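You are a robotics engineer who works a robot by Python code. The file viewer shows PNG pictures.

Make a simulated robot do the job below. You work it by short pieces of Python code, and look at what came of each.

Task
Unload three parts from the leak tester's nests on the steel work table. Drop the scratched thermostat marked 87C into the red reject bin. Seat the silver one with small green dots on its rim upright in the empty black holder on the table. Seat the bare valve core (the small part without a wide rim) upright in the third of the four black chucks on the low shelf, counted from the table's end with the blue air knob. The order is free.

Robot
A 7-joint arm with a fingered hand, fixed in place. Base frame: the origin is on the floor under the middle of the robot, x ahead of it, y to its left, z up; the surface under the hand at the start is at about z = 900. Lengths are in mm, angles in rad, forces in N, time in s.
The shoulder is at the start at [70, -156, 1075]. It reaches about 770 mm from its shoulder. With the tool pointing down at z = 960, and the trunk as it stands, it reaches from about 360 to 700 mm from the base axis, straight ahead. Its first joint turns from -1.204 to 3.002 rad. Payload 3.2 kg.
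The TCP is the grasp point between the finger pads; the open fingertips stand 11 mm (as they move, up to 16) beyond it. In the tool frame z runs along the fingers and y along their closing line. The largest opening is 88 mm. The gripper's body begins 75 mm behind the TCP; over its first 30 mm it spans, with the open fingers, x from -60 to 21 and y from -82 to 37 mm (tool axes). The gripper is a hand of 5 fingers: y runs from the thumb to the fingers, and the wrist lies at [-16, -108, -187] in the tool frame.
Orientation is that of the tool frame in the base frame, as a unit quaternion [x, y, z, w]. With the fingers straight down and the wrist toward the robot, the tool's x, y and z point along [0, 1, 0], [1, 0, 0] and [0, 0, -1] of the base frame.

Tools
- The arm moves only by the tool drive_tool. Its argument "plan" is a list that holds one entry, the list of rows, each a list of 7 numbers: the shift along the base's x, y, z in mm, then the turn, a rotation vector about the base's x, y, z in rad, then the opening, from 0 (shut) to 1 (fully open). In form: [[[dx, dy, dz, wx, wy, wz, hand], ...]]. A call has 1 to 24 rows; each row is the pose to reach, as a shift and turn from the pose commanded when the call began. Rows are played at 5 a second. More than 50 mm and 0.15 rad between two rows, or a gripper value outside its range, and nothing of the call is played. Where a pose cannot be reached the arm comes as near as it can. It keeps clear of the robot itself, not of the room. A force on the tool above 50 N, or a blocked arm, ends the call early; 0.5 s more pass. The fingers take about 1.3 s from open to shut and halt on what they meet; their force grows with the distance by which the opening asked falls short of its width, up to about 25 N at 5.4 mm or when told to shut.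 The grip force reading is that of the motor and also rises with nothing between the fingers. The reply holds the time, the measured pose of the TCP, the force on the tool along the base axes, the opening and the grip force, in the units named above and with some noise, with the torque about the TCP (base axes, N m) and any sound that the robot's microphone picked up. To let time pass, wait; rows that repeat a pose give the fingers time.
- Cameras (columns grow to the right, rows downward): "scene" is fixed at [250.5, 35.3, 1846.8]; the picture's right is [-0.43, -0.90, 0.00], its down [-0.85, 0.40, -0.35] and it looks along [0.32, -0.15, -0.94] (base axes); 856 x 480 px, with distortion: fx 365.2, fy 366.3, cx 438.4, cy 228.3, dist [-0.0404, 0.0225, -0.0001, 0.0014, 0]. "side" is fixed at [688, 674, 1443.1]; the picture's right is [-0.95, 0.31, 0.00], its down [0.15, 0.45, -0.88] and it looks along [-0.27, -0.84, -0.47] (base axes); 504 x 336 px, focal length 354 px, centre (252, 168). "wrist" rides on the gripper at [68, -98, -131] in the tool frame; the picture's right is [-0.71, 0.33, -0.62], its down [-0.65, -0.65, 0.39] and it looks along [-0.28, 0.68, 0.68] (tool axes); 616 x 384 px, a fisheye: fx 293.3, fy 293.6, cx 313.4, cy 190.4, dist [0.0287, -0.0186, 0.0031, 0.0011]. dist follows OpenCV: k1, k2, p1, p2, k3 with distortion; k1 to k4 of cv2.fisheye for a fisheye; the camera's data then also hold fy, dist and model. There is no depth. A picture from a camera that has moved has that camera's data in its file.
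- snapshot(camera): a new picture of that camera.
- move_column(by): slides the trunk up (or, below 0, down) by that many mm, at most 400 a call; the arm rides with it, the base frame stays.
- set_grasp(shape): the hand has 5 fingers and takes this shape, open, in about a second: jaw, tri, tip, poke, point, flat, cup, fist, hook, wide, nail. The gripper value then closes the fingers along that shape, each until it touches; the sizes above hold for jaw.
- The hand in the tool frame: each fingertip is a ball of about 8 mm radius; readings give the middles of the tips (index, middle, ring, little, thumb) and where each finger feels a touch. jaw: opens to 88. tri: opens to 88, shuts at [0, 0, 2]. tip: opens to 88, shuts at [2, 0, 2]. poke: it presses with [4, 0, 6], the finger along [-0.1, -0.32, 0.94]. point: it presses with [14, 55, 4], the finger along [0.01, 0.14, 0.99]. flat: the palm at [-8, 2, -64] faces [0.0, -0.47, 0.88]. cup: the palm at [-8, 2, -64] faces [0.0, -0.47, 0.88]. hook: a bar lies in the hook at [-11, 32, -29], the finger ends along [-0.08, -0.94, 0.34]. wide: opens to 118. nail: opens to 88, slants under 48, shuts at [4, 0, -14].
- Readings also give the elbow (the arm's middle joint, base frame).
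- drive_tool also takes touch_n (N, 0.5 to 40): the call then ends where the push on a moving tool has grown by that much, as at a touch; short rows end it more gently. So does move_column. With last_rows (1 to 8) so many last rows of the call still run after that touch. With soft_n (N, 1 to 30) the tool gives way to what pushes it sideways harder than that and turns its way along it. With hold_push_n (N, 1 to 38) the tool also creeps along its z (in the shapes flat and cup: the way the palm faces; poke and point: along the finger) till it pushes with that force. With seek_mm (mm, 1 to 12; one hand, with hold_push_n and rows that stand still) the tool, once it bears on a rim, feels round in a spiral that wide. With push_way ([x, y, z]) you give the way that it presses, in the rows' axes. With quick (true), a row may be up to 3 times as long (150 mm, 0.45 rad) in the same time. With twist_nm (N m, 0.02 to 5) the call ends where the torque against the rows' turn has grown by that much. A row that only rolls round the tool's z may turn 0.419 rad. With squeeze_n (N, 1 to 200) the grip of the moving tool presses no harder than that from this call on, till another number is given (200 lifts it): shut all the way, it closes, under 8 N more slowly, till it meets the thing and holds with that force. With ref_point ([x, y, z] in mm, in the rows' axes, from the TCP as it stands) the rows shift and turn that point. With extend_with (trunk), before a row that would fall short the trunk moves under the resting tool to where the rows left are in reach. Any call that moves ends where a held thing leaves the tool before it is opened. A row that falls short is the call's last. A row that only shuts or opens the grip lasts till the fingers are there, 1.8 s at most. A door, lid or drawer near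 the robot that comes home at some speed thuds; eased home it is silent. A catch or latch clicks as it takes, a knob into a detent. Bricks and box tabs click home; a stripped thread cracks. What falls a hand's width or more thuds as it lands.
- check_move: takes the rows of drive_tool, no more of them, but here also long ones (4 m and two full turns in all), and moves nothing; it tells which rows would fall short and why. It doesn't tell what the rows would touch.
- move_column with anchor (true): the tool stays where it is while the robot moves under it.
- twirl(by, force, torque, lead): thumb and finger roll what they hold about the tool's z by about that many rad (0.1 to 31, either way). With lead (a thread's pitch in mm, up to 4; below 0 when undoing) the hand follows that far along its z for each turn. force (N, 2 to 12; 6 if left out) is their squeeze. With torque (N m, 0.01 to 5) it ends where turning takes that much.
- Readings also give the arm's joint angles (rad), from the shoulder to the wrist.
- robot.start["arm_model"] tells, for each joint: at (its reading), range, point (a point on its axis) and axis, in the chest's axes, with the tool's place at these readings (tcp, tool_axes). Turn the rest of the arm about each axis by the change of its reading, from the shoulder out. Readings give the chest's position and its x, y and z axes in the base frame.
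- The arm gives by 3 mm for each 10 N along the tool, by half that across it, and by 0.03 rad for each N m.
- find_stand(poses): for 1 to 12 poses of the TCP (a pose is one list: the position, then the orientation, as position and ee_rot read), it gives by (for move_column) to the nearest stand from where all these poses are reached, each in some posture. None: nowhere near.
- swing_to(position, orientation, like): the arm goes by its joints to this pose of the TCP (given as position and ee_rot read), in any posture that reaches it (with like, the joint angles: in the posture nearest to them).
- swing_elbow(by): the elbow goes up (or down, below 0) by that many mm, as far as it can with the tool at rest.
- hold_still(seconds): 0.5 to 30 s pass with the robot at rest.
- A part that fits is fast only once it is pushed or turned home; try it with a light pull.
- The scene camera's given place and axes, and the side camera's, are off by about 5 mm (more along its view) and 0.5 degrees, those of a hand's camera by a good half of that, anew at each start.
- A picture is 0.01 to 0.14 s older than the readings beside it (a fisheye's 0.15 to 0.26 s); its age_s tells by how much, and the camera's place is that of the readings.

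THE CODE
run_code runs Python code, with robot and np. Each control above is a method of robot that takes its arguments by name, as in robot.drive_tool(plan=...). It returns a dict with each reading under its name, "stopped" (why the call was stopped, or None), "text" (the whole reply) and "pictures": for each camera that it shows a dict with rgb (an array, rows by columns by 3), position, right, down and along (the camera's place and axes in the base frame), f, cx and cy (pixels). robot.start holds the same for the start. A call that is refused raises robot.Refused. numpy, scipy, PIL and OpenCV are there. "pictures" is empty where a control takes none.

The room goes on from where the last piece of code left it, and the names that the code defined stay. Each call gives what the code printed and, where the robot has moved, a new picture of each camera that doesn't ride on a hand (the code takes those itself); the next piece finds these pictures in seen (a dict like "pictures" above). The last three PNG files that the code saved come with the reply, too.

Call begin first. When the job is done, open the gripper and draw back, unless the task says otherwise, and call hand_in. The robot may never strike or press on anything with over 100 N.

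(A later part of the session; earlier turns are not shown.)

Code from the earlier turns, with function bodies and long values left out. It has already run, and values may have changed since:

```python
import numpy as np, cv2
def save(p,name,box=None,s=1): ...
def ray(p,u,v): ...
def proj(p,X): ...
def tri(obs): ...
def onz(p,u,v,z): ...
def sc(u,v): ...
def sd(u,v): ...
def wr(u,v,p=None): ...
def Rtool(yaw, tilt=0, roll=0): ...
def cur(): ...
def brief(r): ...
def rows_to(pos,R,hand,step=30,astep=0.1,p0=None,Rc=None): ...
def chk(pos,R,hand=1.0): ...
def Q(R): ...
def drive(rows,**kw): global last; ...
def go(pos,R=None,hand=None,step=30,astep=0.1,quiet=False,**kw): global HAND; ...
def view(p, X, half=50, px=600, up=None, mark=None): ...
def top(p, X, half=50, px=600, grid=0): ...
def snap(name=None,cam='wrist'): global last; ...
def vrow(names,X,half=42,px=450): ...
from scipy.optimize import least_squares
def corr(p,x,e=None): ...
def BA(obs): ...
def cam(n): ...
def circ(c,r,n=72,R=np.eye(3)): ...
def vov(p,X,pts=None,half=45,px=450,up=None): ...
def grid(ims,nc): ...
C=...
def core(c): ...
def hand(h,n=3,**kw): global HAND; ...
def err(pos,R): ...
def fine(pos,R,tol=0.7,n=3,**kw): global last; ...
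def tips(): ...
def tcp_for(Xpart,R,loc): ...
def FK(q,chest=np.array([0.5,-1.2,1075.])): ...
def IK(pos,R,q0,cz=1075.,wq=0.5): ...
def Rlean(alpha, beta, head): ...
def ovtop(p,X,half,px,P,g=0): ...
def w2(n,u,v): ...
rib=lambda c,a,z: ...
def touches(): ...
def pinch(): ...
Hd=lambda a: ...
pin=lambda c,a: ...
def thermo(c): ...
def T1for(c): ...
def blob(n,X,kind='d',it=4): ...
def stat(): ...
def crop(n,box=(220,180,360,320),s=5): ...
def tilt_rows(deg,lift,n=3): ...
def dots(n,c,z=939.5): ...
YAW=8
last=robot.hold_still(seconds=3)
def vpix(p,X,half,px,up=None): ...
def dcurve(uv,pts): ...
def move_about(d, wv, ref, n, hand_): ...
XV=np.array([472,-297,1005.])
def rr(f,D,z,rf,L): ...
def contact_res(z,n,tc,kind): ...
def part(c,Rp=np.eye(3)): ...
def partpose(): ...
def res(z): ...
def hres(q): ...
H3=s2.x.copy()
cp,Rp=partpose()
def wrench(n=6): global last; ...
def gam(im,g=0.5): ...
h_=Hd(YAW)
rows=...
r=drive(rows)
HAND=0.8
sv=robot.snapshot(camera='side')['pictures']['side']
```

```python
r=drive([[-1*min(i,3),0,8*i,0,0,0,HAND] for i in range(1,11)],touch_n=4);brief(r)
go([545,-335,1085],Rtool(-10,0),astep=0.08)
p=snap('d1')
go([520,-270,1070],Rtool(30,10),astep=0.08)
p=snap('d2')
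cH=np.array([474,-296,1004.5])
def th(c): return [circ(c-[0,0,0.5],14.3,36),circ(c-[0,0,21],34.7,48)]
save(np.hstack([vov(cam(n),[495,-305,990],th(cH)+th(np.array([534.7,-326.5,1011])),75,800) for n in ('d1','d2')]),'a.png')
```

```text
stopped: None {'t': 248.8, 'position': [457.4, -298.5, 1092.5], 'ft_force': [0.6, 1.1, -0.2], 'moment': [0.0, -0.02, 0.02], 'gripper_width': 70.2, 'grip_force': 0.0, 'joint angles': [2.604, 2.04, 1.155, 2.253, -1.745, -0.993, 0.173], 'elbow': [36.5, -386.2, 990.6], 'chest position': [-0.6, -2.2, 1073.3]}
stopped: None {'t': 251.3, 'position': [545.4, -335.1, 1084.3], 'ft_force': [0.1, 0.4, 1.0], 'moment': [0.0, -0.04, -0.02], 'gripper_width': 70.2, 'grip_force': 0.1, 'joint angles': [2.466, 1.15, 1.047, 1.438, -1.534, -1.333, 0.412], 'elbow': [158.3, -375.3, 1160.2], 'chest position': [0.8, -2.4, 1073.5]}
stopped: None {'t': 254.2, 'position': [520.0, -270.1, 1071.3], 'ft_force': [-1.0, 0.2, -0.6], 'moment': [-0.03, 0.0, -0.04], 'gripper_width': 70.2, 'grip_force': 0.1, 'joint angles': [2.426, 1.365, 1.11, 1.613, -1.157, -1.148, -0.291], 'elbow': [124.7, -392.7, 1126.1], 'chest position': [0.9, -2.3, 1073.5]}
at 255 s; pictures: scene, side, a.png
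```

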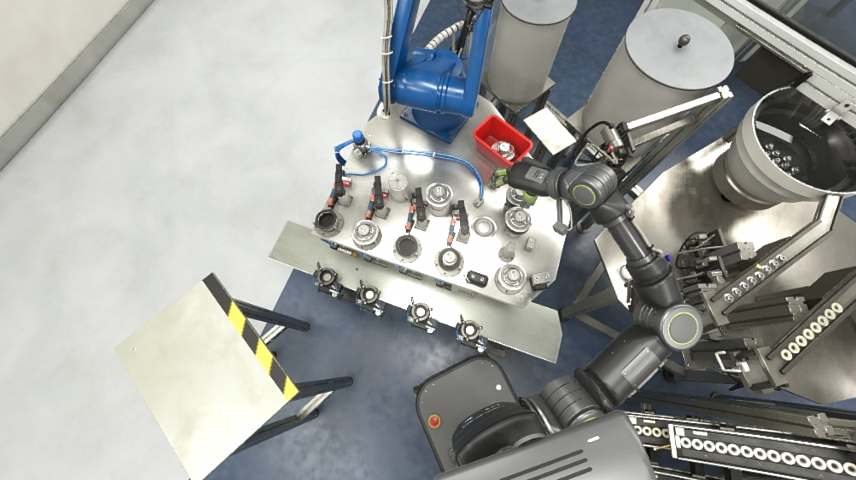

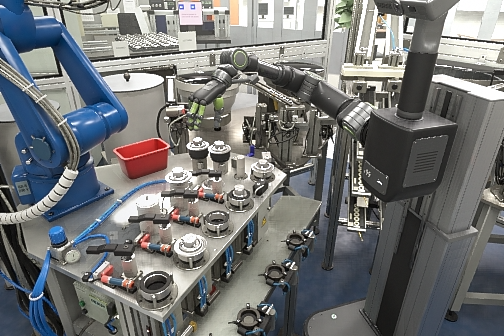

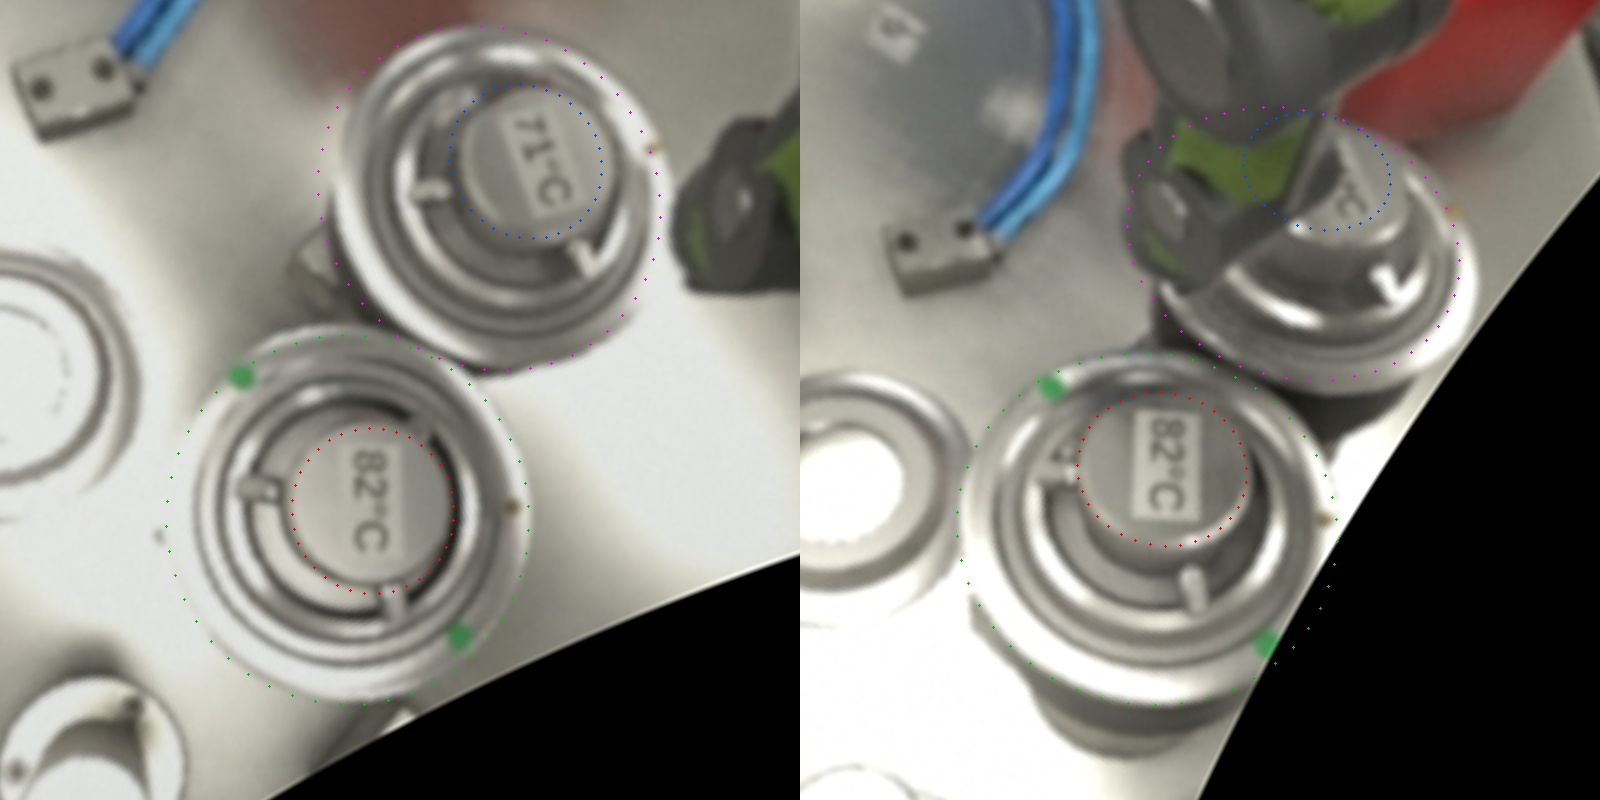

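```python
HAND=0.45
go([420,-40,1080],Rtool(10,0))
go([395,35,1000],Rtool(10,0))
p=snap('e1');save(p,'a.png',None,2)
for yaw in (-30,-10,10,30):
    R=Rtool(yaw,0);q,e=IK(np.array([405,21,775.]),R,np.array(last['joint angles']));P=FK(q)[2]
    print(yaw,round(e,1),q.round(2),'elb',P[3].round(),'wr',P[5].round(),robot.find_stand(poses=[[405,21,775,*Q(R)]])['text'])
chk([405,21,780],Rtool(10,0),HAND)
def edge(ax):
    return None
save(np.hstack([top(cam('e1'),[430,0,900],130,700,20),top(cam('H'),[430,0,900],130,700,20)]),'b.png')
```

```text
stopped: None {'t': 257.1, 'position': [418.2, -40.6, 1077.7], 'ft_force': [0.0, 0.3, 0.4], 'moment': [0.0, -0.02, 0.02], 'gripper_width': 41.8, 'grip_force': 0.0, 'joint angles': [2.609, 0.906, 1.183, 2.126, -1.356, -1.295, 1.004], 'elbow': [168.9, -337.8, 1219.1], 'chest position': [1.9, -1.1, 1071.3]}
stopped: None {'t': 258.6, 'position': [394.8, 35.0, 999.6], 'ft_force': [0.9, 0.0, 0.6], 'moment': [0.0, 0.0, 0.06], 'gripper_width': 41.8, 'grip_force': 0.1, 'joint angles': [2.519, 0.641, 1.155, 2.239, -1.51, -1.14, 1.393], 'elbow': [203.5, -283.3, 1239.3], 'chest position': [1.9, -1.0, 1071.5]}
-30 0.0 [ 1.99  0.15  0.88  2.05 -1.95 -1.31  2.48] elb [ 305. -170. 1159.] wr [304.  61. 962.] by: 0.0
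-10 0.0 [ 1.95  0.33  0.87  2.17 -2.22 -1.22  2.22] elb [ 302. -216. 1149.] wr [296.  24. 962.] by: 0.0
10 0.0 [ 1.92  0.53  0.85  2.24 -2.43 -1.03  1.88] elb [ 288. -262. 1136.] wr [302. -14. 962.] by: 0.0
30 0.0 [ 1.9   0.69  0.84  2.24 -2.47 -0.77  1.47] elb [ 269. -298. 1125.] wr [320. -47. 962.] by: 0.0
every row is in reach
fingertips at the last pose, as now bent (base frame): [[433.0, 36.0, 778.0], [435.0, 17.0, 778.0], [408.0, -7.0, 828.0], [407.0, -21.0, 833.0], [379.0, 17.0, 779.0]]
at 259 s; pictures: scene, side, a.png, b.png
```

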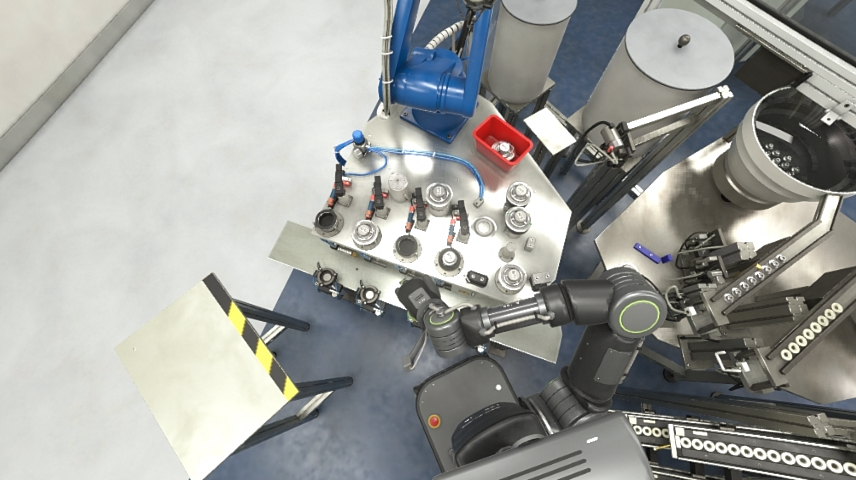

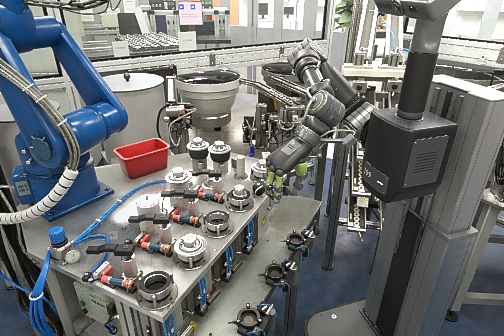

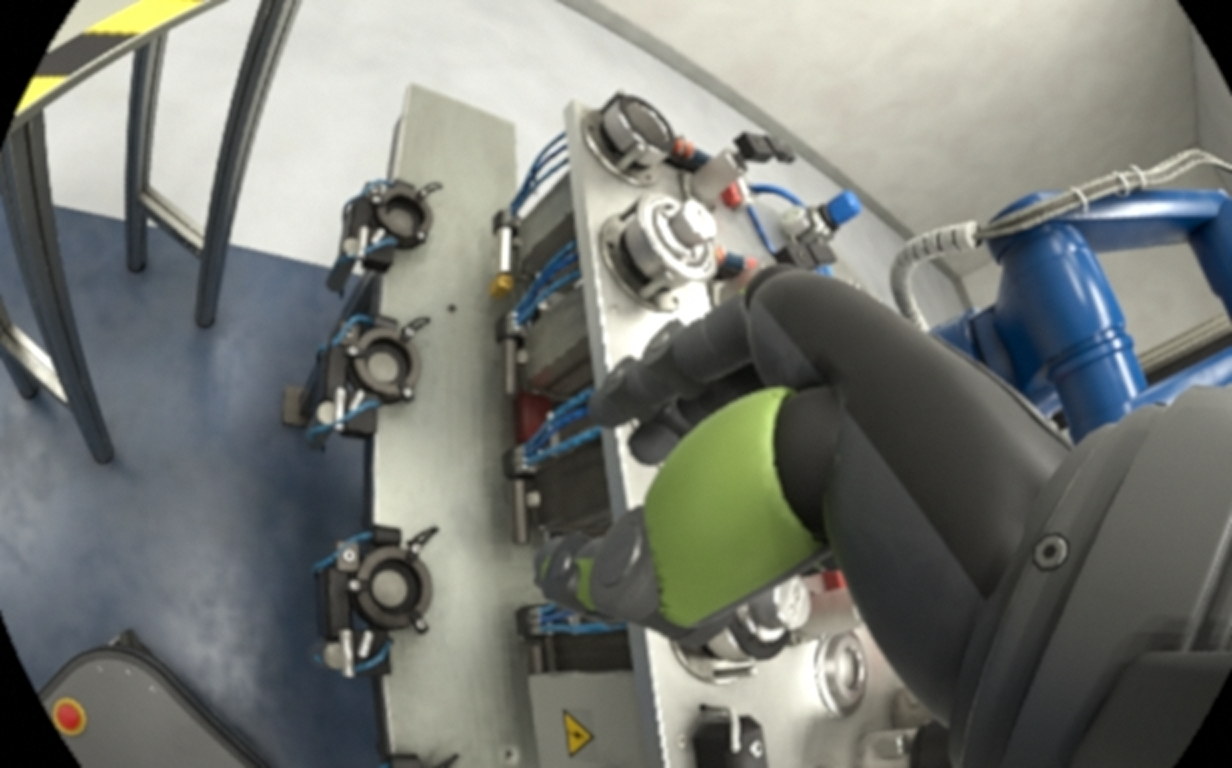

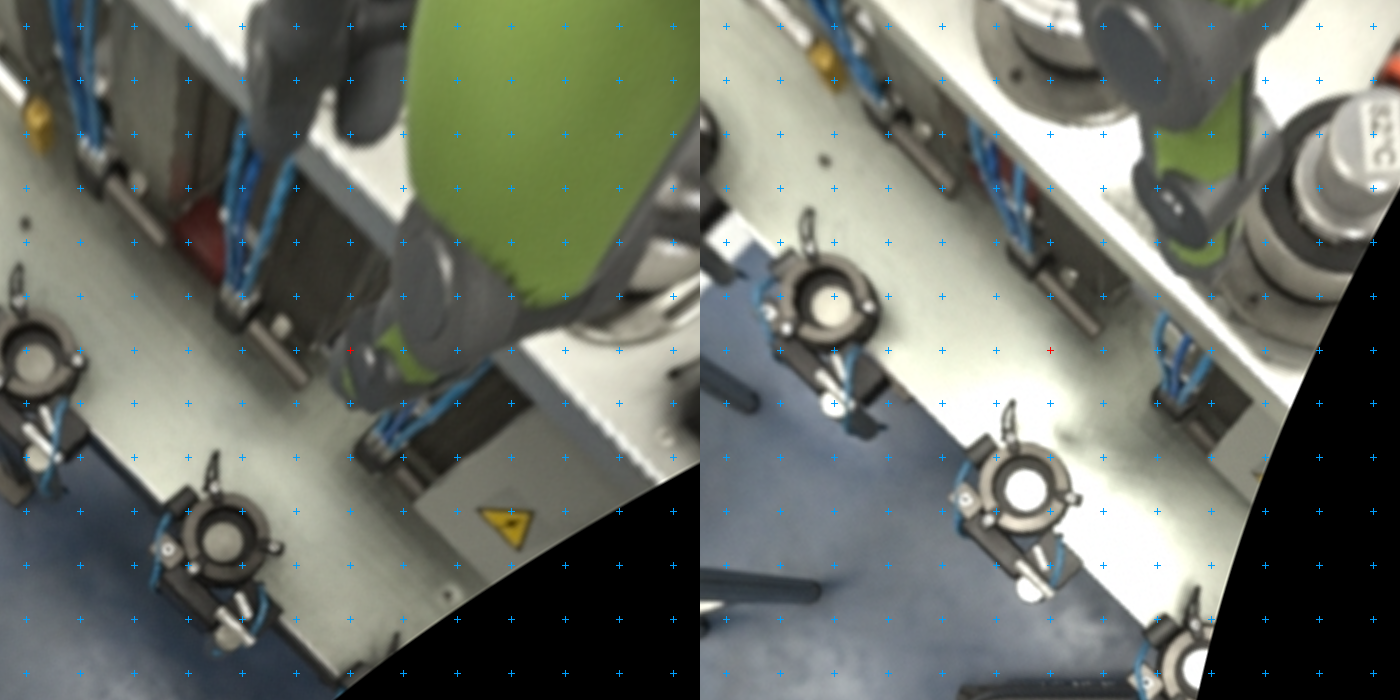

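```python
RC=Rtool(-25,0)
go([390,36,990],RC)
go([390,36,900],RC,step=12,touch_n=4)
p=snap('e2')
go([390,36,825],RC,step=12,touch_n=4)
p=snap('e3');save(p,'a.png',None,2)
CH=np.array([405,21,750.])
save(np.hstack([vov(cam(n),CH,[circ(CH,18.7),circ(CH,26)],55,800) for n in ('e2','e3')]),'b.png')
```

```text
stopped: None {'t': 261.2, 'position': [392.7, 36.7, 989.9], 'ft_force': [-0.2, 1.3, -0.6], 'moment': [0.01, -0.01, 0.02], 'gripper_width': 41.8, 'grip_force': 0.0, 'joint angles': [2.553, 0.33, 1.155, 2.08, -1.353, -1.412, 1.984], 'elbow': [217.0, -212.2, 1271.4], 'chest position': [2.0, -0.6, 1071.4]}
stopped: None {'t': 265.3, 'position': [389.0, 35.8, 903.0], 'ft_force': [-0.4, -0.2, 0.2], 'moment': [0.02, 0.01, 0.0], 'gripper_width': 41.8, 'grip_force': 0.0, 'joint angles': [2.429, 0.211, 1.023, 2.173, -1.546, -1.272, 2.227], 'elbow': [240.4, -182.1, 1254.6], 'chest position': [0.9, -0.4, 1074.4]}
stopped: None {'t': 270.2, 'position': [390.4, 36.3, 823.4], 'ft_force': [-0.7, -0.5, 0.2], 'moment': [0.0, -0.04, 0.0], 'gripper_width': 41.8, 'grip_force': 0.1, 'joint angles': [2.285, 0.061, 0.885, 2.149, -1.73, -1.171, 2.429], 'elbow': [268.2, -149.0, 1224.3], 'chest position': [0.2, -0.9, 1073.4]}
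at 271 s; pictures: scene, side, a.png, b.png
```

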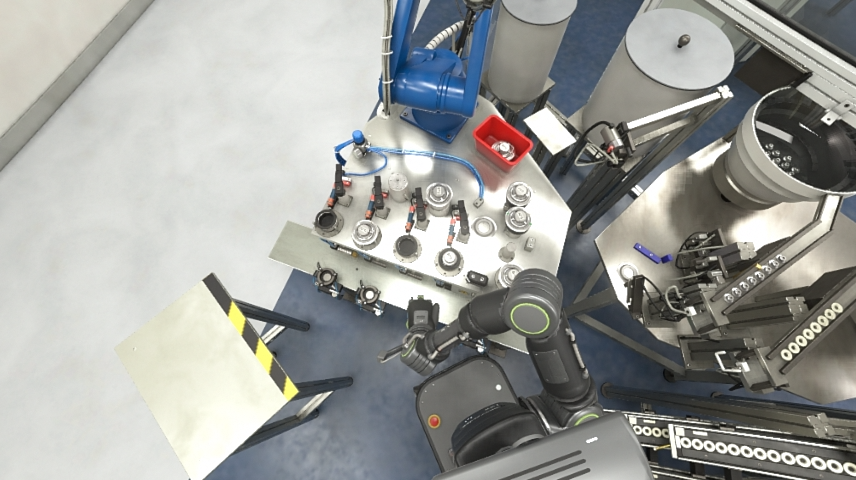

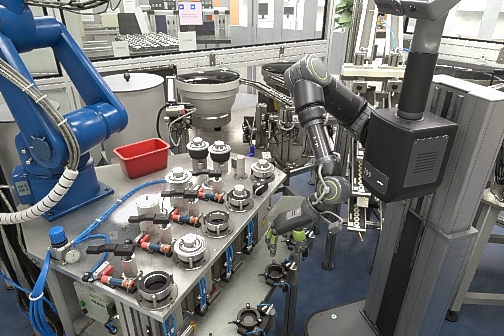

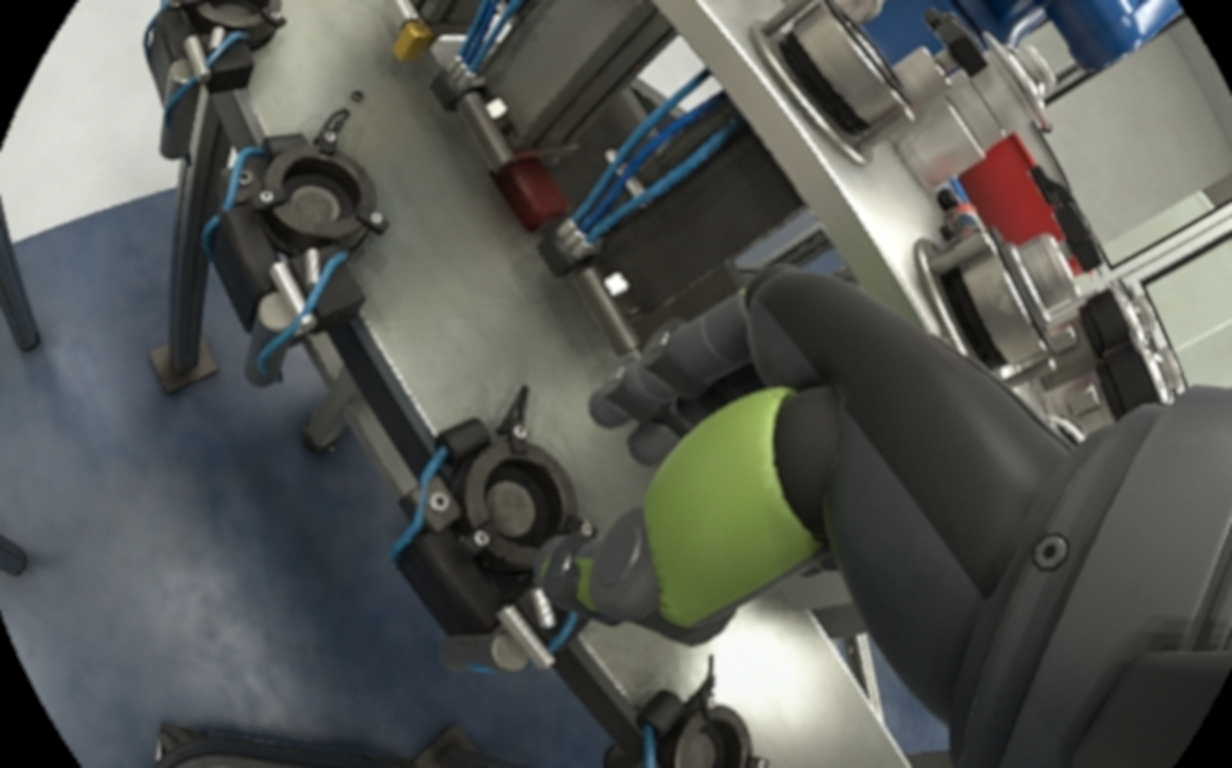

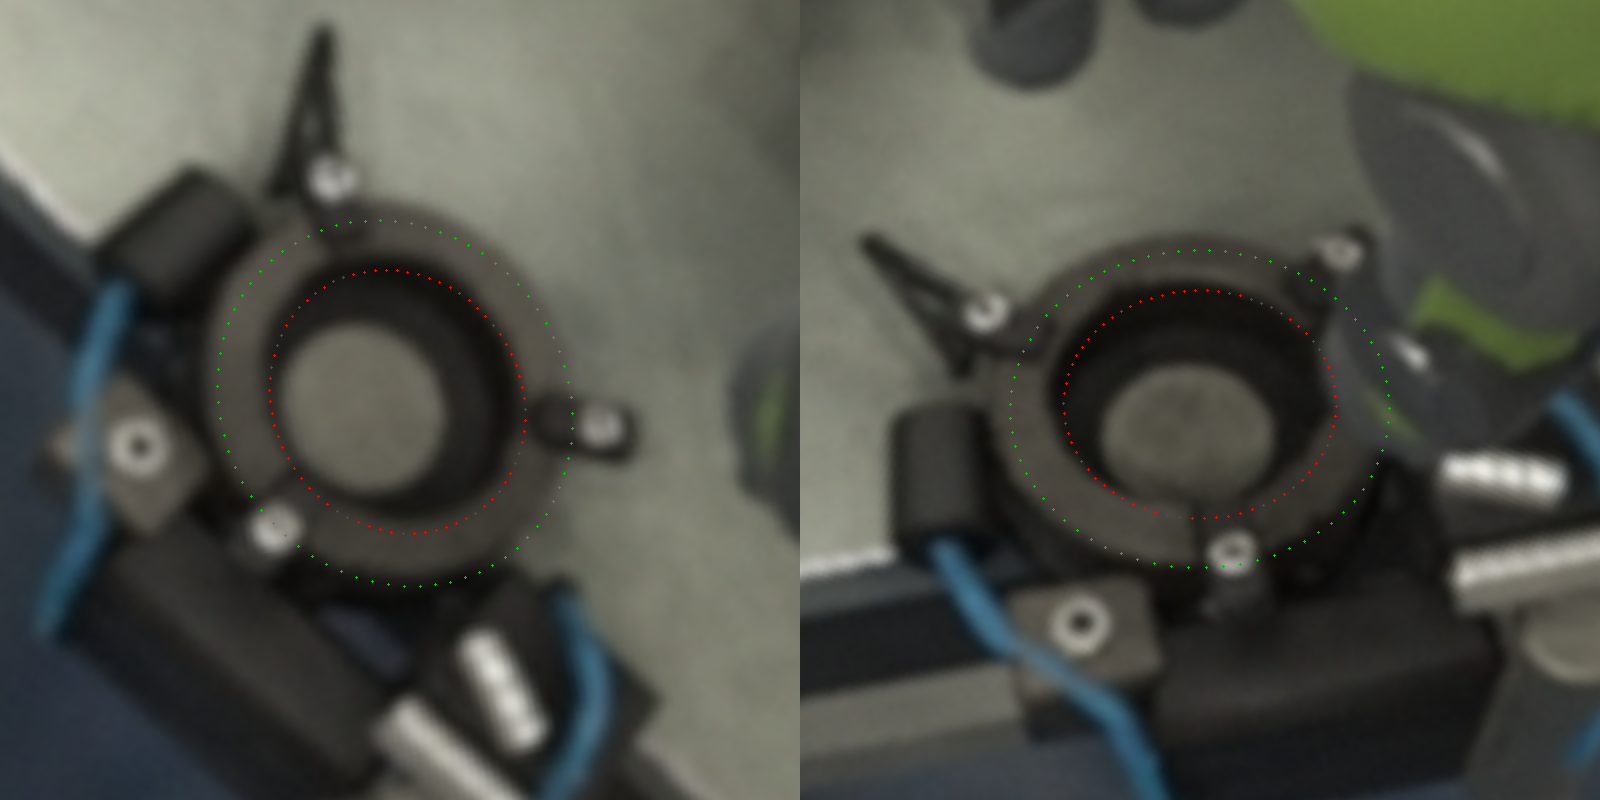

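```python
fe2=vpix(cam('e2'),CH,55,800);fe3=vpix(cam('e3'),CH,55,800)
B2=np.array([(268,370),(380,255),(522,400),(400,518),(480,295),(300,285)],float);O2=np.array([(203,370),(380,203),(568,360),(400,588),(510,255)],float)
B3=np.array([(250,390),(390,280),(300,308),(350,498),(280,460),(480,480)],float);O3=np.array([(190,410),(390,235),(350,563),(230,510),(290,265)],float)
F2=np.array([(283,405),(362,322),(445,410),(370,492)],float);F3=np.array([(302,432),(388,365),(474,435)],float)
def res(z):
    c=z[:3];cf=[z[0],z[1],z[5]]
    return np.r_[dcurve(fe2(circ(c,z[3],360)),B2),dcurve(fe3(circ(c,z[3],360)),B3),dcurve(fe2(circ(c,z[4],360)),O2),dcurve(fe3(circ(c,z[4],360)),O3),dcurve(fe2(circ(cf,z[6],360)),F2),dcurve(fe3(circ(cf,z[6],360)),F3)]
s=least_squares(res,[405,21,750,18.7,27,742,12]);print(s.x.round(1),s.fun.round(1))
def vray(p,X,half,px,u,v):
    o=np.array(p['position'],float);X=np.array(X,float);a=X-o;a/=np.linalg.norm(a)
    up=np.array([1.,0,0.3]) if abs(a[2])>0.85 else np.array([0,0,1.])
    r=np.cross(a,up);r/=np.linalg.norm(r);d=np.cross(a,r)
    P=X+(u-px/2)/(px/2)*half*r+(v-px/2)/(px/2)*half*d
    return (p,*proj(p,P)[0])
for nm,a,b,h in (('s1',(334,180),(185,312),(185,462)),('s2',(601,427),(538,251),(360,635)),('s3',(274,530),(432,551),(122,698)),('horn',(324,25),(65,238),None),('blk',(139,446),(280,622),(56,640))):
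    o=[vray(cam('e2'),CH,55,800,*a),vray(cam('e3'),CH,55,800,*b)]
    t2=tri(o)
    if h: o.append((cam('H'),*proj(cam('H'),[405-(h[1]-600)/5,26-(h[0]-200)/5,760])[0]))
    print(nm,t2,tri(o))
cz=s.x[:3]
save(grid([vov(cam(n),cz,[circ(cz,s.x[3]),circ(cz,s.x[4]),circ([*cz[:2],s.x[5]],s.x[6],36)],40,400) for n in ('e1','e2','e3','H','L','P','G','A')],4),'a.png')
```

```text
[405.8  23.  754.2  18.4  26.8 742.3  12.2] [-1.6  2.4  0.6 -1.5  4.3  4.   0.9  1.6  0.1 -7.  -4.3  1.2  2.2 -3.3
 -2.6  6.5  1.2 -1.5 -0.4 -1.2  4.7 -8.   1.4  3.4 -2.9 -1.5 -0.7  0.5
 -0.1]
s1 (array([431.9,  32.3, 763.3]), [0.1, 0.1]) (array([433.9,  29.7, 757.7]), [0.6, 0.7, 0.8])
s2 (array([397.5,  -2. , 763.8]), [0.2, 0.2]) (array([398.9,  -5.7, 757.8]), [0.5, 0.8, 0.6])
s3 (array([383.8,  46.7, 767.7]), [0.1, 0.1]) (array([386.2,  42.3, 757. ]), [0.8, 0.8, 0.5])
horn (array([455.3,  30. , 760.3]), [0.5, 0.5]) (array([455.3,  30. , 760.3]), [0.5, 0.5])
blk (array([398.1,  59.3, 754.3]), [0.2, 0.2]) (array([399.6,  57.1, 747.8]), [0.6, 0.5, 0.7])
at 271 s; pictures: a.png
```

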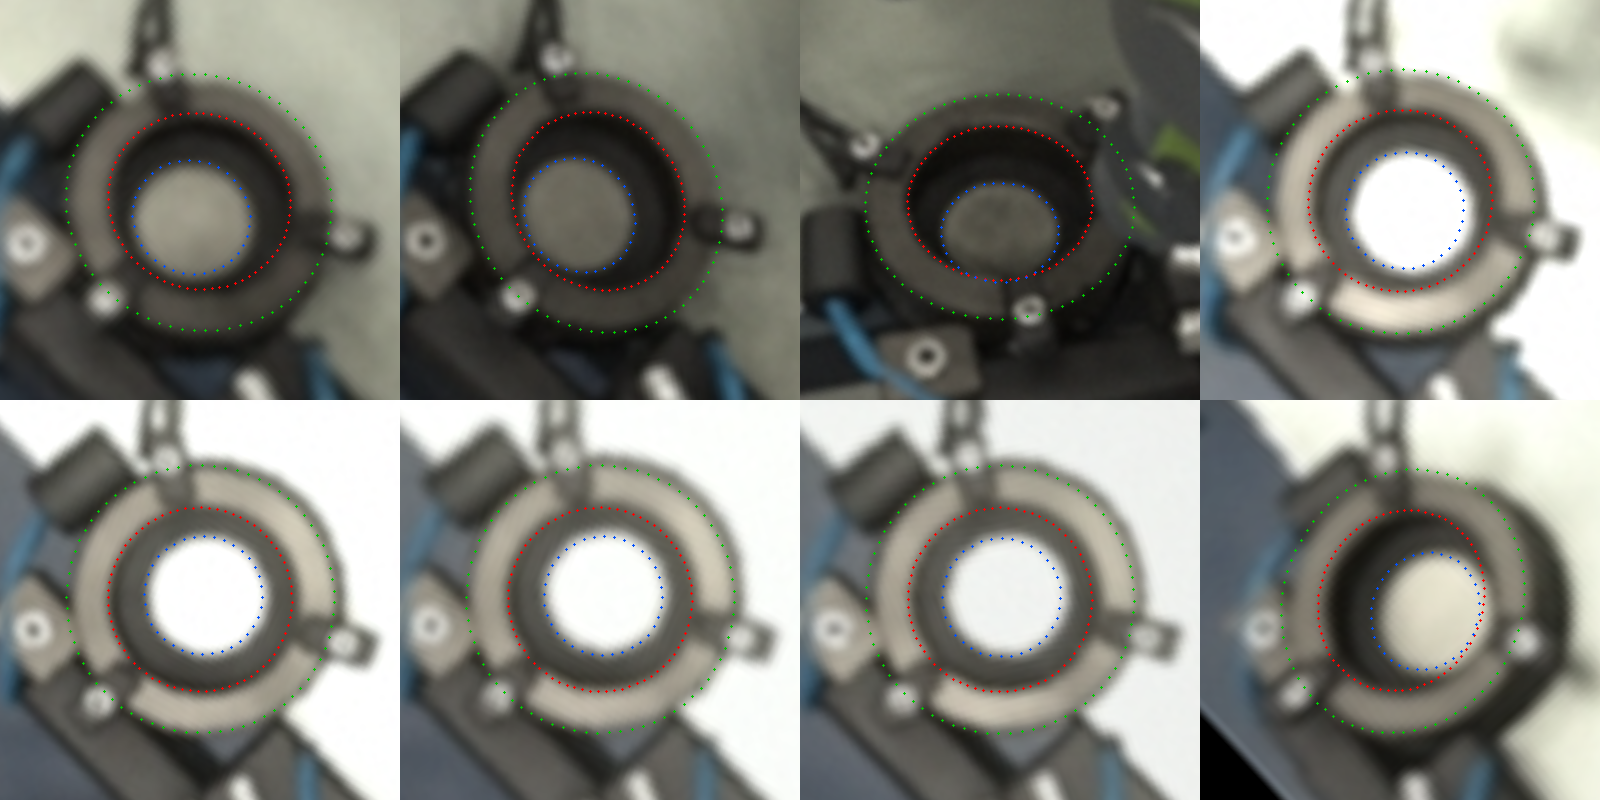

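```python
go([388,38,920],RC,step=25)
go([390,36,1010],RC)
R4=Rtool(20,0);HAND=0.55
go([440,-50,1030],R4)
G4=C[4]-1.1*R4[:,1]
go([G4[0],G4[1],1010],R4,step=15)
go([G4[0],G4[1],985],R4,step=8,touch_n=4)
p=snap('f1');print(tips().round(1))
def core(c): return [circ(c-[0,0,0.5],14.3,36),circ(c-[0,0,15],18.5,36),circ(c-[0,0,23],28,48)]
save(np.hstack([vov(cam('f1'),C[4]-[0,0,5],core(C[4])+[tips()],55,750),vov(cam('e3'),C[4]-[0,0,15],core(C[4]),55,750)]),'b.png')
```

```text
stopped: None {'t': 272.2, 'position': [388.2, 39.2, 920.1], 'ft_force': [-0.2, -0.2, -0.5], 'moment': [0.0, 0.01, 0.01], 'gripper_width': 41.8, 'grip_force': 0.0, 'joint angles': [2.473, 0.23, 1.051, 2.161, -1.482, -1.285, 2.175], 'elbow': [234.0, -190.4, 1262.5], 'chest position': [0.8, -0.8, 1074.5]}
stopped: None {'t': 273.2, 'position': [392.6, 34.7, 1009.5], 'ft_force': [0.5, 0.7, -0.4], 'moment': [-0.02, 0.0, -0.04], 'gripper_width': 41.8, 'grip_force': 0.1, 'joint angles': [2.581, 0.354, 1.173, 2.061, -1.318, -1.44, 1.936], 'elbow': [209.4, -218.9, 1273.1], 'chest position': [0.5, -0.7, 1073.9]}
stopped: None {'t': 276.0, 'position': [438.2, -49.3, 1031.0], 'ft_force': [0.2, 0.0, -0.4], 'moment': [0.01, -0.01, 0.0], 'gripper_width': 48.3, 'grip_force': 0.1, 'joint angles': [2.529, 0.993, 1.079, 2.162, -1.431, -1.119, 0.806], 'elbow': [172.3, -350.6, 1194.5], 'chest position': [-0.8, -0.6, 1072.6]}
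stopped: None {'t': 277.4, 'position': [468.5, -97.0, 1010.4], 'ft_force': [0.0, 0.1, 0.8], 'moment': [-0.02, 0.0, 0.03], 'gripper_width': 48.3, 'grip_force': 0.1, 'joint angles': [2.454, 1.119, 1.035, 2.105, -1.487, -1.087, 0.63], 'elbow': [165.7, -371.6, 1165.0], 'chest position': [0.6, -0.4, 1074.8]}
stopped: None {'t': 279.1, 'position': [465.5, -97.4, 985.3], 'ft_force': [-0.3, -1.1, 0.6], 'moment': [-0.02, -0.01, -0.01], 'gripper_width': 48.3, 'grip_force': 0.1, 'joint angles': [2.431, 1.134, 0.99, 2.143, -1.552, -1.047, 0.658], 'elbow': [164.6, -370.1, 1158.1], 'chest position': [0.5, -0.5, 1074.6]}
[[ 491.4  -76.4  982.8]
 [ 498.5  -94.6  981.5]
 [ 471.6 -125.2 1032.4]
 [ 473.9 -139.5 1037.5]
 [ 434.2 -108.3  984.2]]
at 280 s; pictures: scene, side, b.png
```

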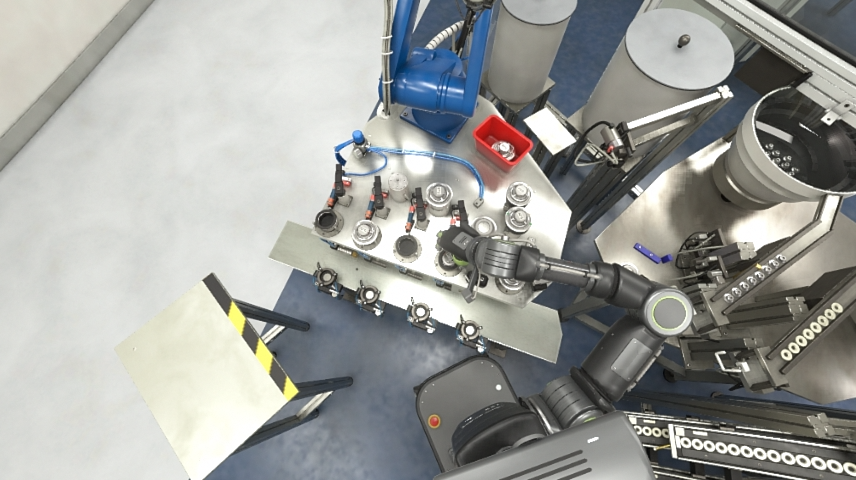

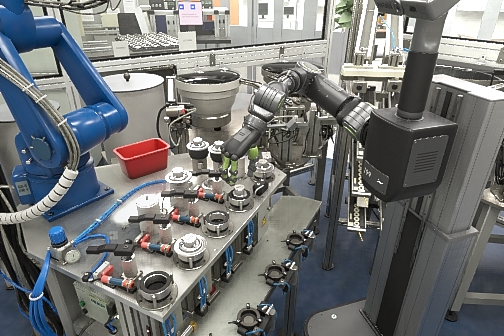

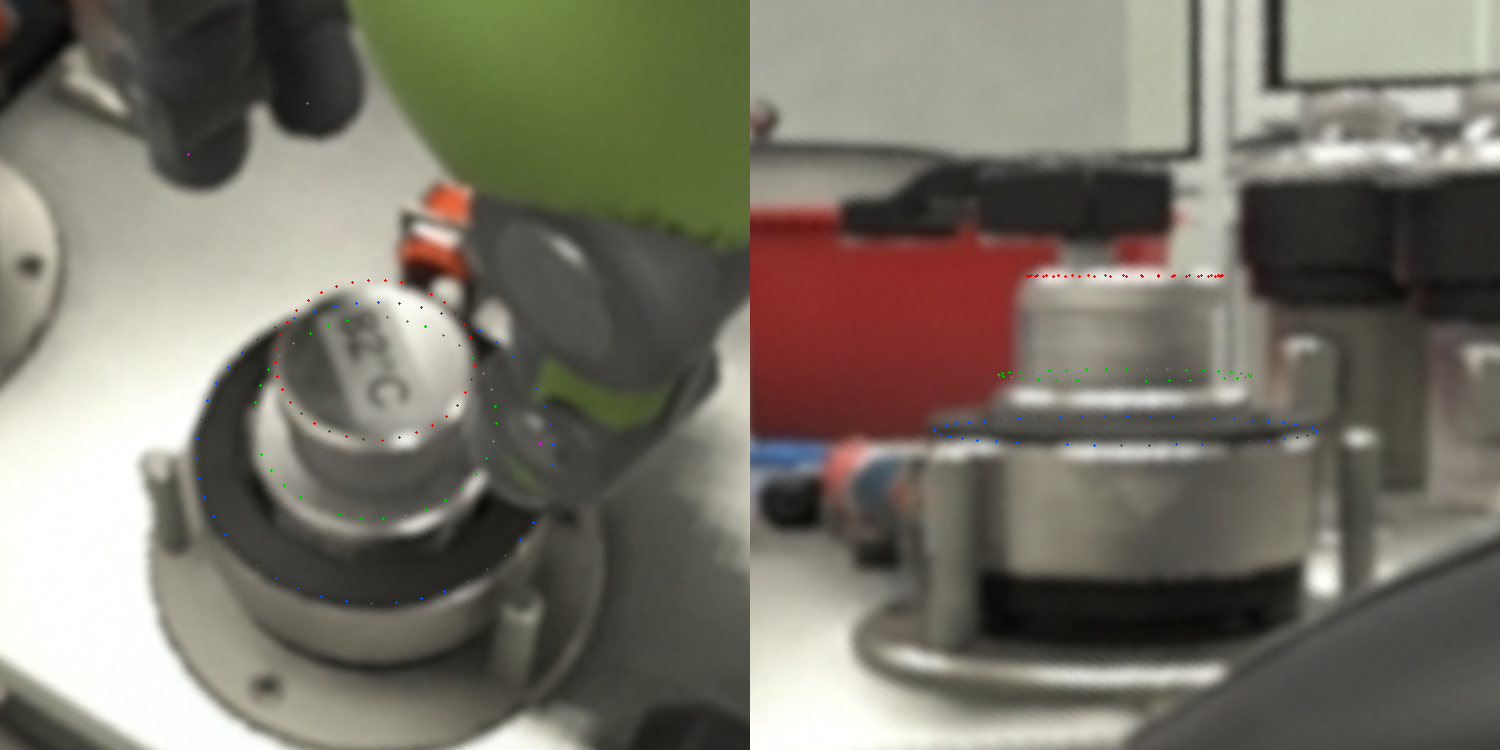

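```python
go([G4[0]-0.5,G4[1],966],R4,step=6,touch_n=3)
go([G4[0]-0.5,G4[1],955.5],R4,step=3,touch_n=3)
p=snap('f2');print(tips().round(1),touches())
save(vov(cam('f2'),C[4]-[0,0,5],core(C[4])+[tips()],55,750),'b.png')
```

```text
stopped: None {'t': 281.0, 'position': [467.9, -100.3, 965.7], 'ft_force': [0.7, 0.0, -0.1], 'moment': [0.05, 0.01, 0.0], 'gripper_width': 48.3, 'grip_force': 0.1, 'joint angles': [2.403, 1.145, 0.953, 2.159, -1.606, -1.004, 0.674], 'elbow': [164.5, -374.7, 1153.6], 'chest position': [0.5, -0.5, 1074.6]}
stopped: None {'t': 282.2, 'position': [466.8, -97.1, 955.1], 'ft_force': [-0.4, 0.7, -0.3], 'moment': [0.03, 0.01, -0.01], 'gripper_width': 48.3, 'grip_force': 0.0, 'joint angles': [2.393, 1.145, 0.935, 2.182, -1.648, -0.981, 0.712], 'elbow': [167.1, -373.9, 1154.0], 'chest position': [0.5, -0.4, 1074.6]}
[[ 493.1  -76.6  953. ]
 [ 500.   -94.8  951.7]
 [ 472.5 -125.5 1002.2]
 [ 474.8 -139.7 1007.3]
 [ 435.7 -108.2  953.8]] []
at 283 s; pictures: scene, side, b.png
```

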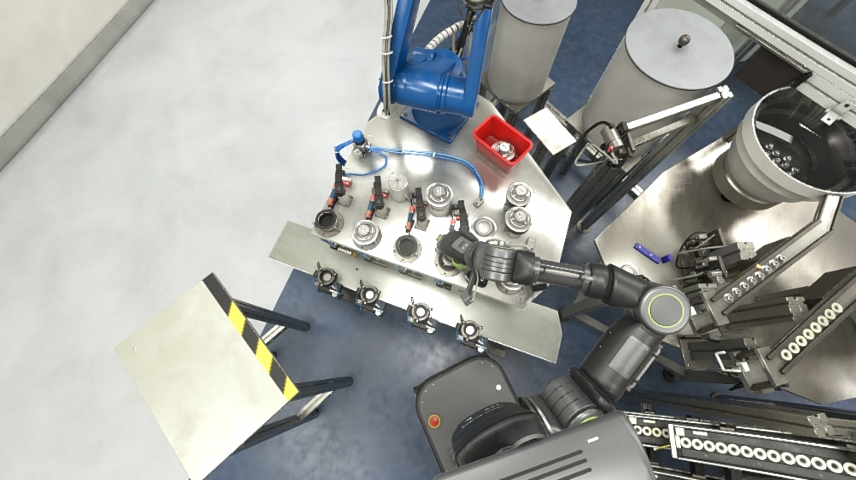

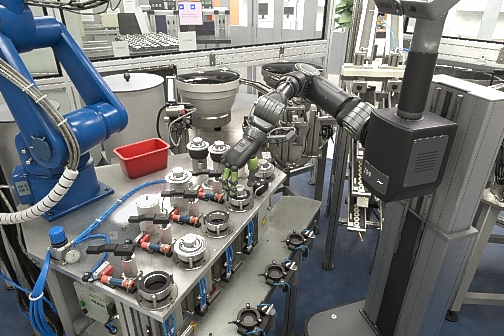

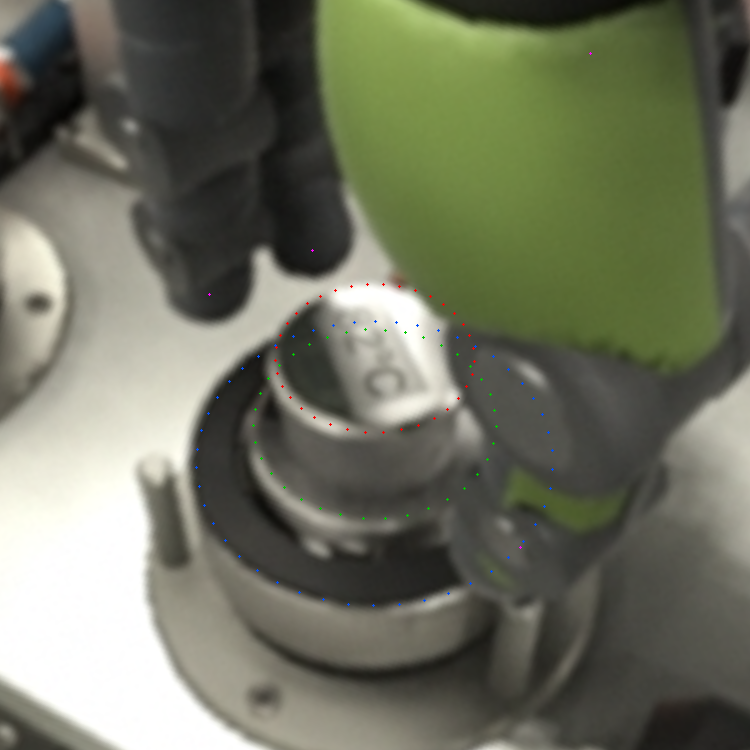

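```python
r=hand(0.0,4,squeeze_n=9)
last=robot.hold_still(seconds=1.0);stat()
p=snap('f3');stat();print(touches())
ok=all(last['touch'][i] is not None for i in (0,1,4))
if ok:
    r=drive([[0,0,z,0,0,0,0] for z in (2,5,8,11)],touch_n=5);print(r['stopped']);stat()
    p=snap('f4');stat()
    last=robot.hold_still(seconds=3);stat()
    p=snap('f5');stat()
    save(grid([crop(n,(225,180,355,310),4) for n in ('f2','f3','f4','f5')],2),'a.png')
else: save(crop('f3'),'a.png')
```

```text
286.3 [467.5, -97.3, 954.8] 32.1 4.3 [0.94, 0.11, 0.08] [[9.4, 29.2, 3.3], [-9.8, 16.3, 3.6], [-0.3, -21.5, 2.5]] [None, [-7.4, 12.3, 3.6], None, None, [0.1, -15.3, 1.6]]
286.9 [467.5, -97.3, 954.8] 32.1 4.3 [0.72, 0.52, 0.17] [[9.4, 29.2, 3.3], [-9.8, 16.3, 3.6], [-0.3, -21.5, 2.5]] [None, [-7.0, 11.9, 3.9], None, None, [0.1, -15.5, 1.8]]
[None, array([481.1, -99.9, 951. ]), None, None, array([ 452.9, -102.5,  952.9])]
at 287 s; pictures: scene, side, a.png
```

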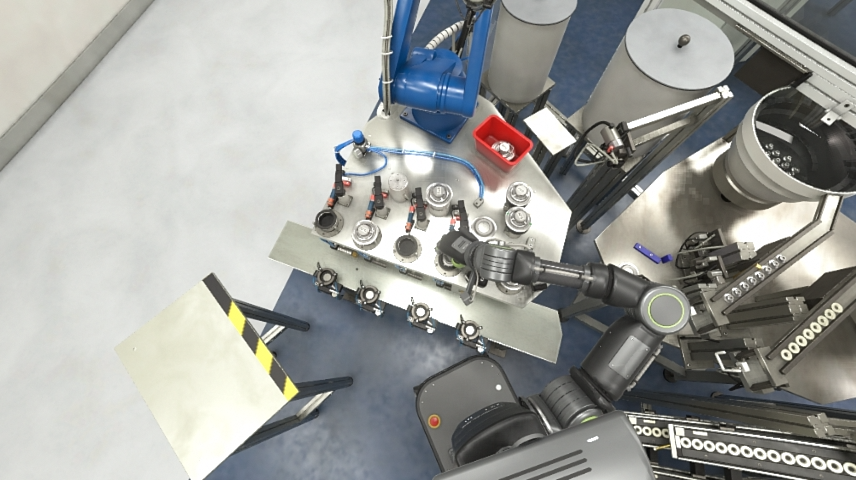

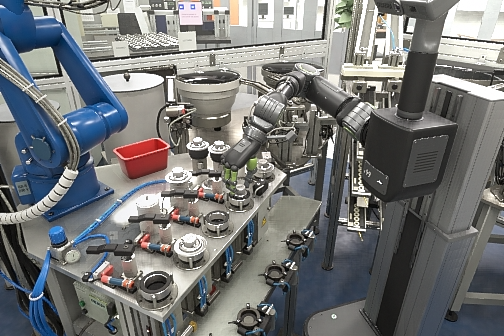

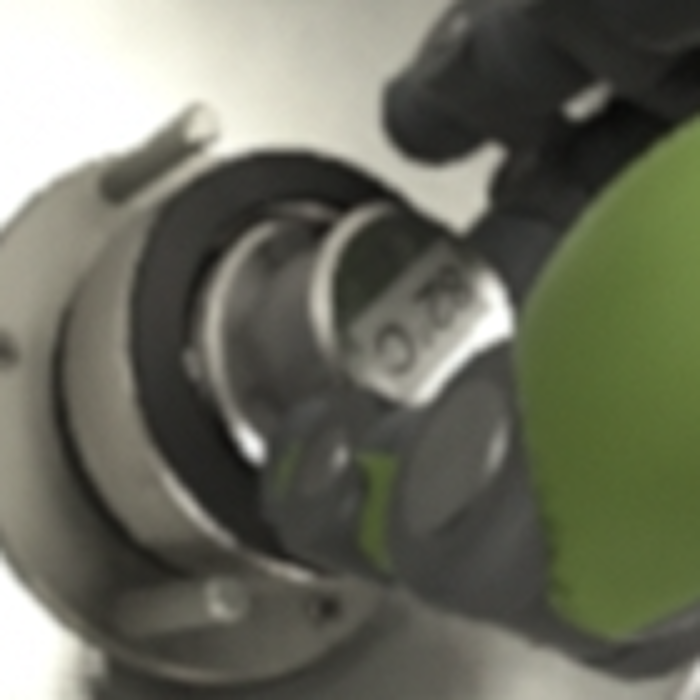

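```python
r=hand(0.6,3);stat()
p=snap('f2');print(tips().round(1))
save(vov(cam('f2'),C[4]-[0,0,5],core(C[4])+[tips()],55,750),'b.png')
r=hand(0.45,3);stat()
```

```text
288.7 [467.2, -97.3, 954.9] 57.4 0.0 [0.56, -0.08, 0.11] [[9.3, 34.8, 2.0], [-9.8, 34.6, 2.8], [0.0, -34.9, 1.9]] None
[[ 496.8  -76.8  953.1]
 [ 503.1  -94.8  952.3]
 [ 472.3 -124.6 1002.7]
 [ 475.4 -138.8 1008. ]
 [ 434.4 -109.1  952.8]]
290.7 [467.2, -97.3, 954.9] 40.3 0.1 [-0.02, 0.04, -0.08] [[8.6, 27.1, 2.9], [-9.4, 27.7, 2.8], [0.1, -27.5, 2.4]] None
at 291 s; pictures: scene, side, b.png
```

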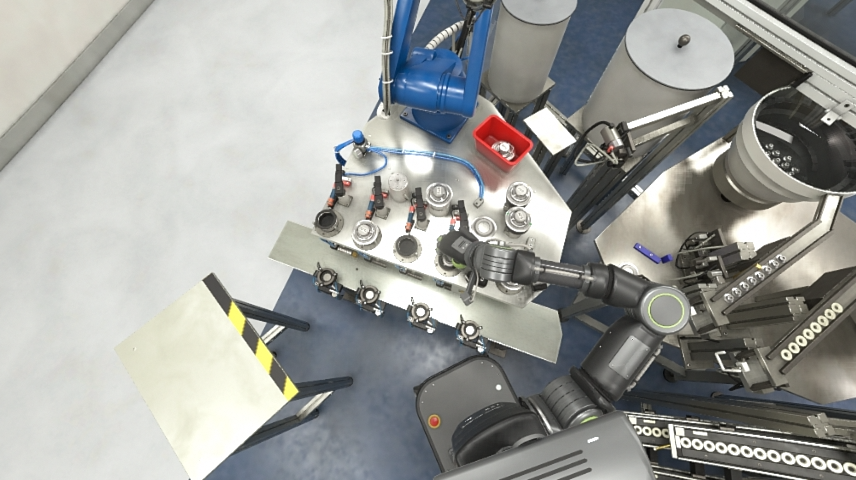

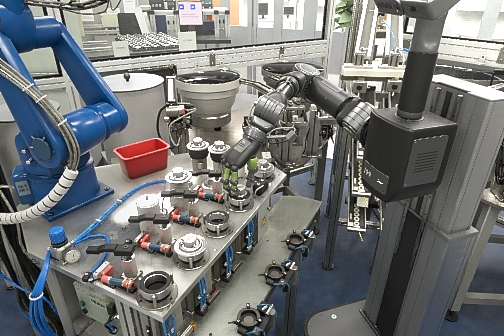

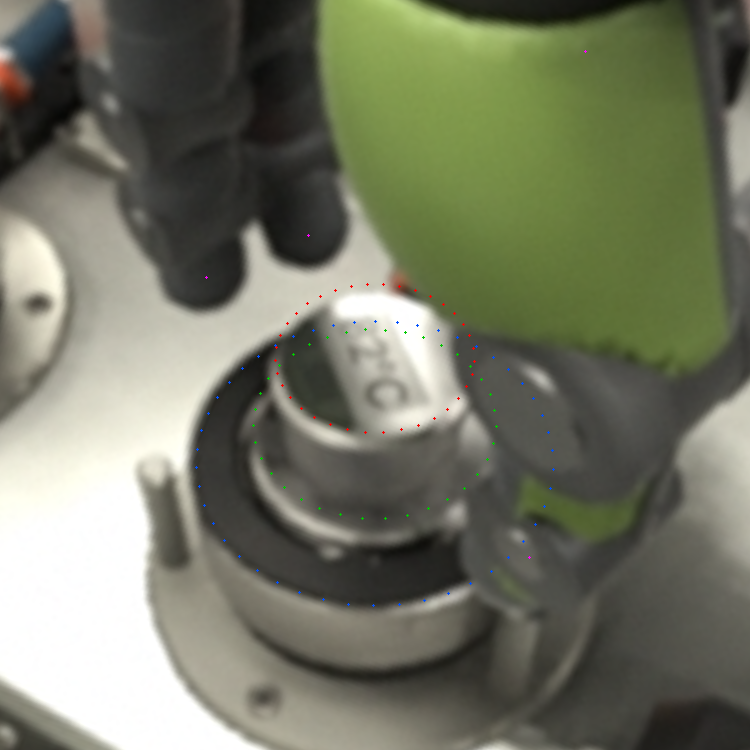

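```python
r=hand(0.0,4,squeeze_n=12)
last=robot.hold_still(seconds=1.0);stat()
p=snap('f3');stat();print(touches())
ok=all(last['touch'][i] is not None for i in (0,1,4))
if ok:
    r=drive([[0,0,z,0,0,0,0] for z in (2,5,8,11)],touch_n=5);print(r['stopped']);stat()
    p=snap('f4');stat()
    last=robot.hold_still(seconds=3);stat()
    p=snap('f5');stat()
    save(grid([crop(n,(225,180,355,310),4) for n in ('f2','f3','f4','f5')],2),'a.png')
else: save(crop('f3'),'a.png')
```

```text
293.7 [467.2, -97.0, 954.5] 24.1 8.6 [-0.16, 0.03, -0.28] [[9.2, 18.1, 3.4], [-9.7, 17.8, 2.4], [0.2, -20.7, 2.2]] [[5.8, 13.1, 3.1], [-6.7, 13.3, 3.1], None, None, [-1.1, -14.1, 2.0]]
294.3 [467.2, -97.0, 954.5] 24.1 8.4 [0.07, 0.02, -0.04] [[9.2, 18.1, 3.4], [-9.7, 17.8, 2.4], [0.2, -20.7, 2.2]] [[6.4, 12.2, 2.7], [-7.3, 13.5, 3.6], None, None, [-1.3, -13.6, 1.8]]
[array([476.5, -86.8, 951.8]), array([482.4, -99.3, 950.9]), None, None, array([ 454.8, -102.8,  952.7])]
None
295.6 [467.2, -96.6, 966.3] 24.9 8.7 None [[9.2, 18.1, 3.4], [-9.7, 17.8, 2.4], [1.2, -20.5, 2.6]] [[6.0, 13.7, 2.8], [-7.1, 13.3, 2.8], None, None, [0.5, -14.2, 2.1]]
296.2 [467.4, -96.3, 966.3] 24.3 8.7 [0.0, -0.52, -0.89] [[9.2, 18.1, 3.4], [-9.7, 17.8, 2.4], [0.0, -19.5, 1.8]] [[5.4, 12.8, 2.8], [-7.0, 13.0, 3.6], None, None, [-0.5, -14.2, 2.2]]
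299.2 [467.3, -96.3, 966.3] 24.3 8.2 [-0.04, -0.08, -0.68] [[9.2, 18.1, 3.4], [-9.7, 17.8, 2.4], [0.0, -19.5, 1.8]] [[6.2, 13.1, 3.1], [-6.7, 13.2, 2.4], None, None, [-1.3, -13.7, 2.4]]
299.8 [467.3, -96.3, 966.3] 24.3 9.4 [0.04, 0.13, -0.41] [[9.2, 18.1, 3.4], [-9.7, 17.8, 2.4], [0.0, -19.5, 1.8]] [[6.1, 13.7, 2.8], [-7.7, 14.0, 3.3], None, None, [-1.3, -13.6, 1.9]]
at 300 s; pictures: scene, side, a.png
```

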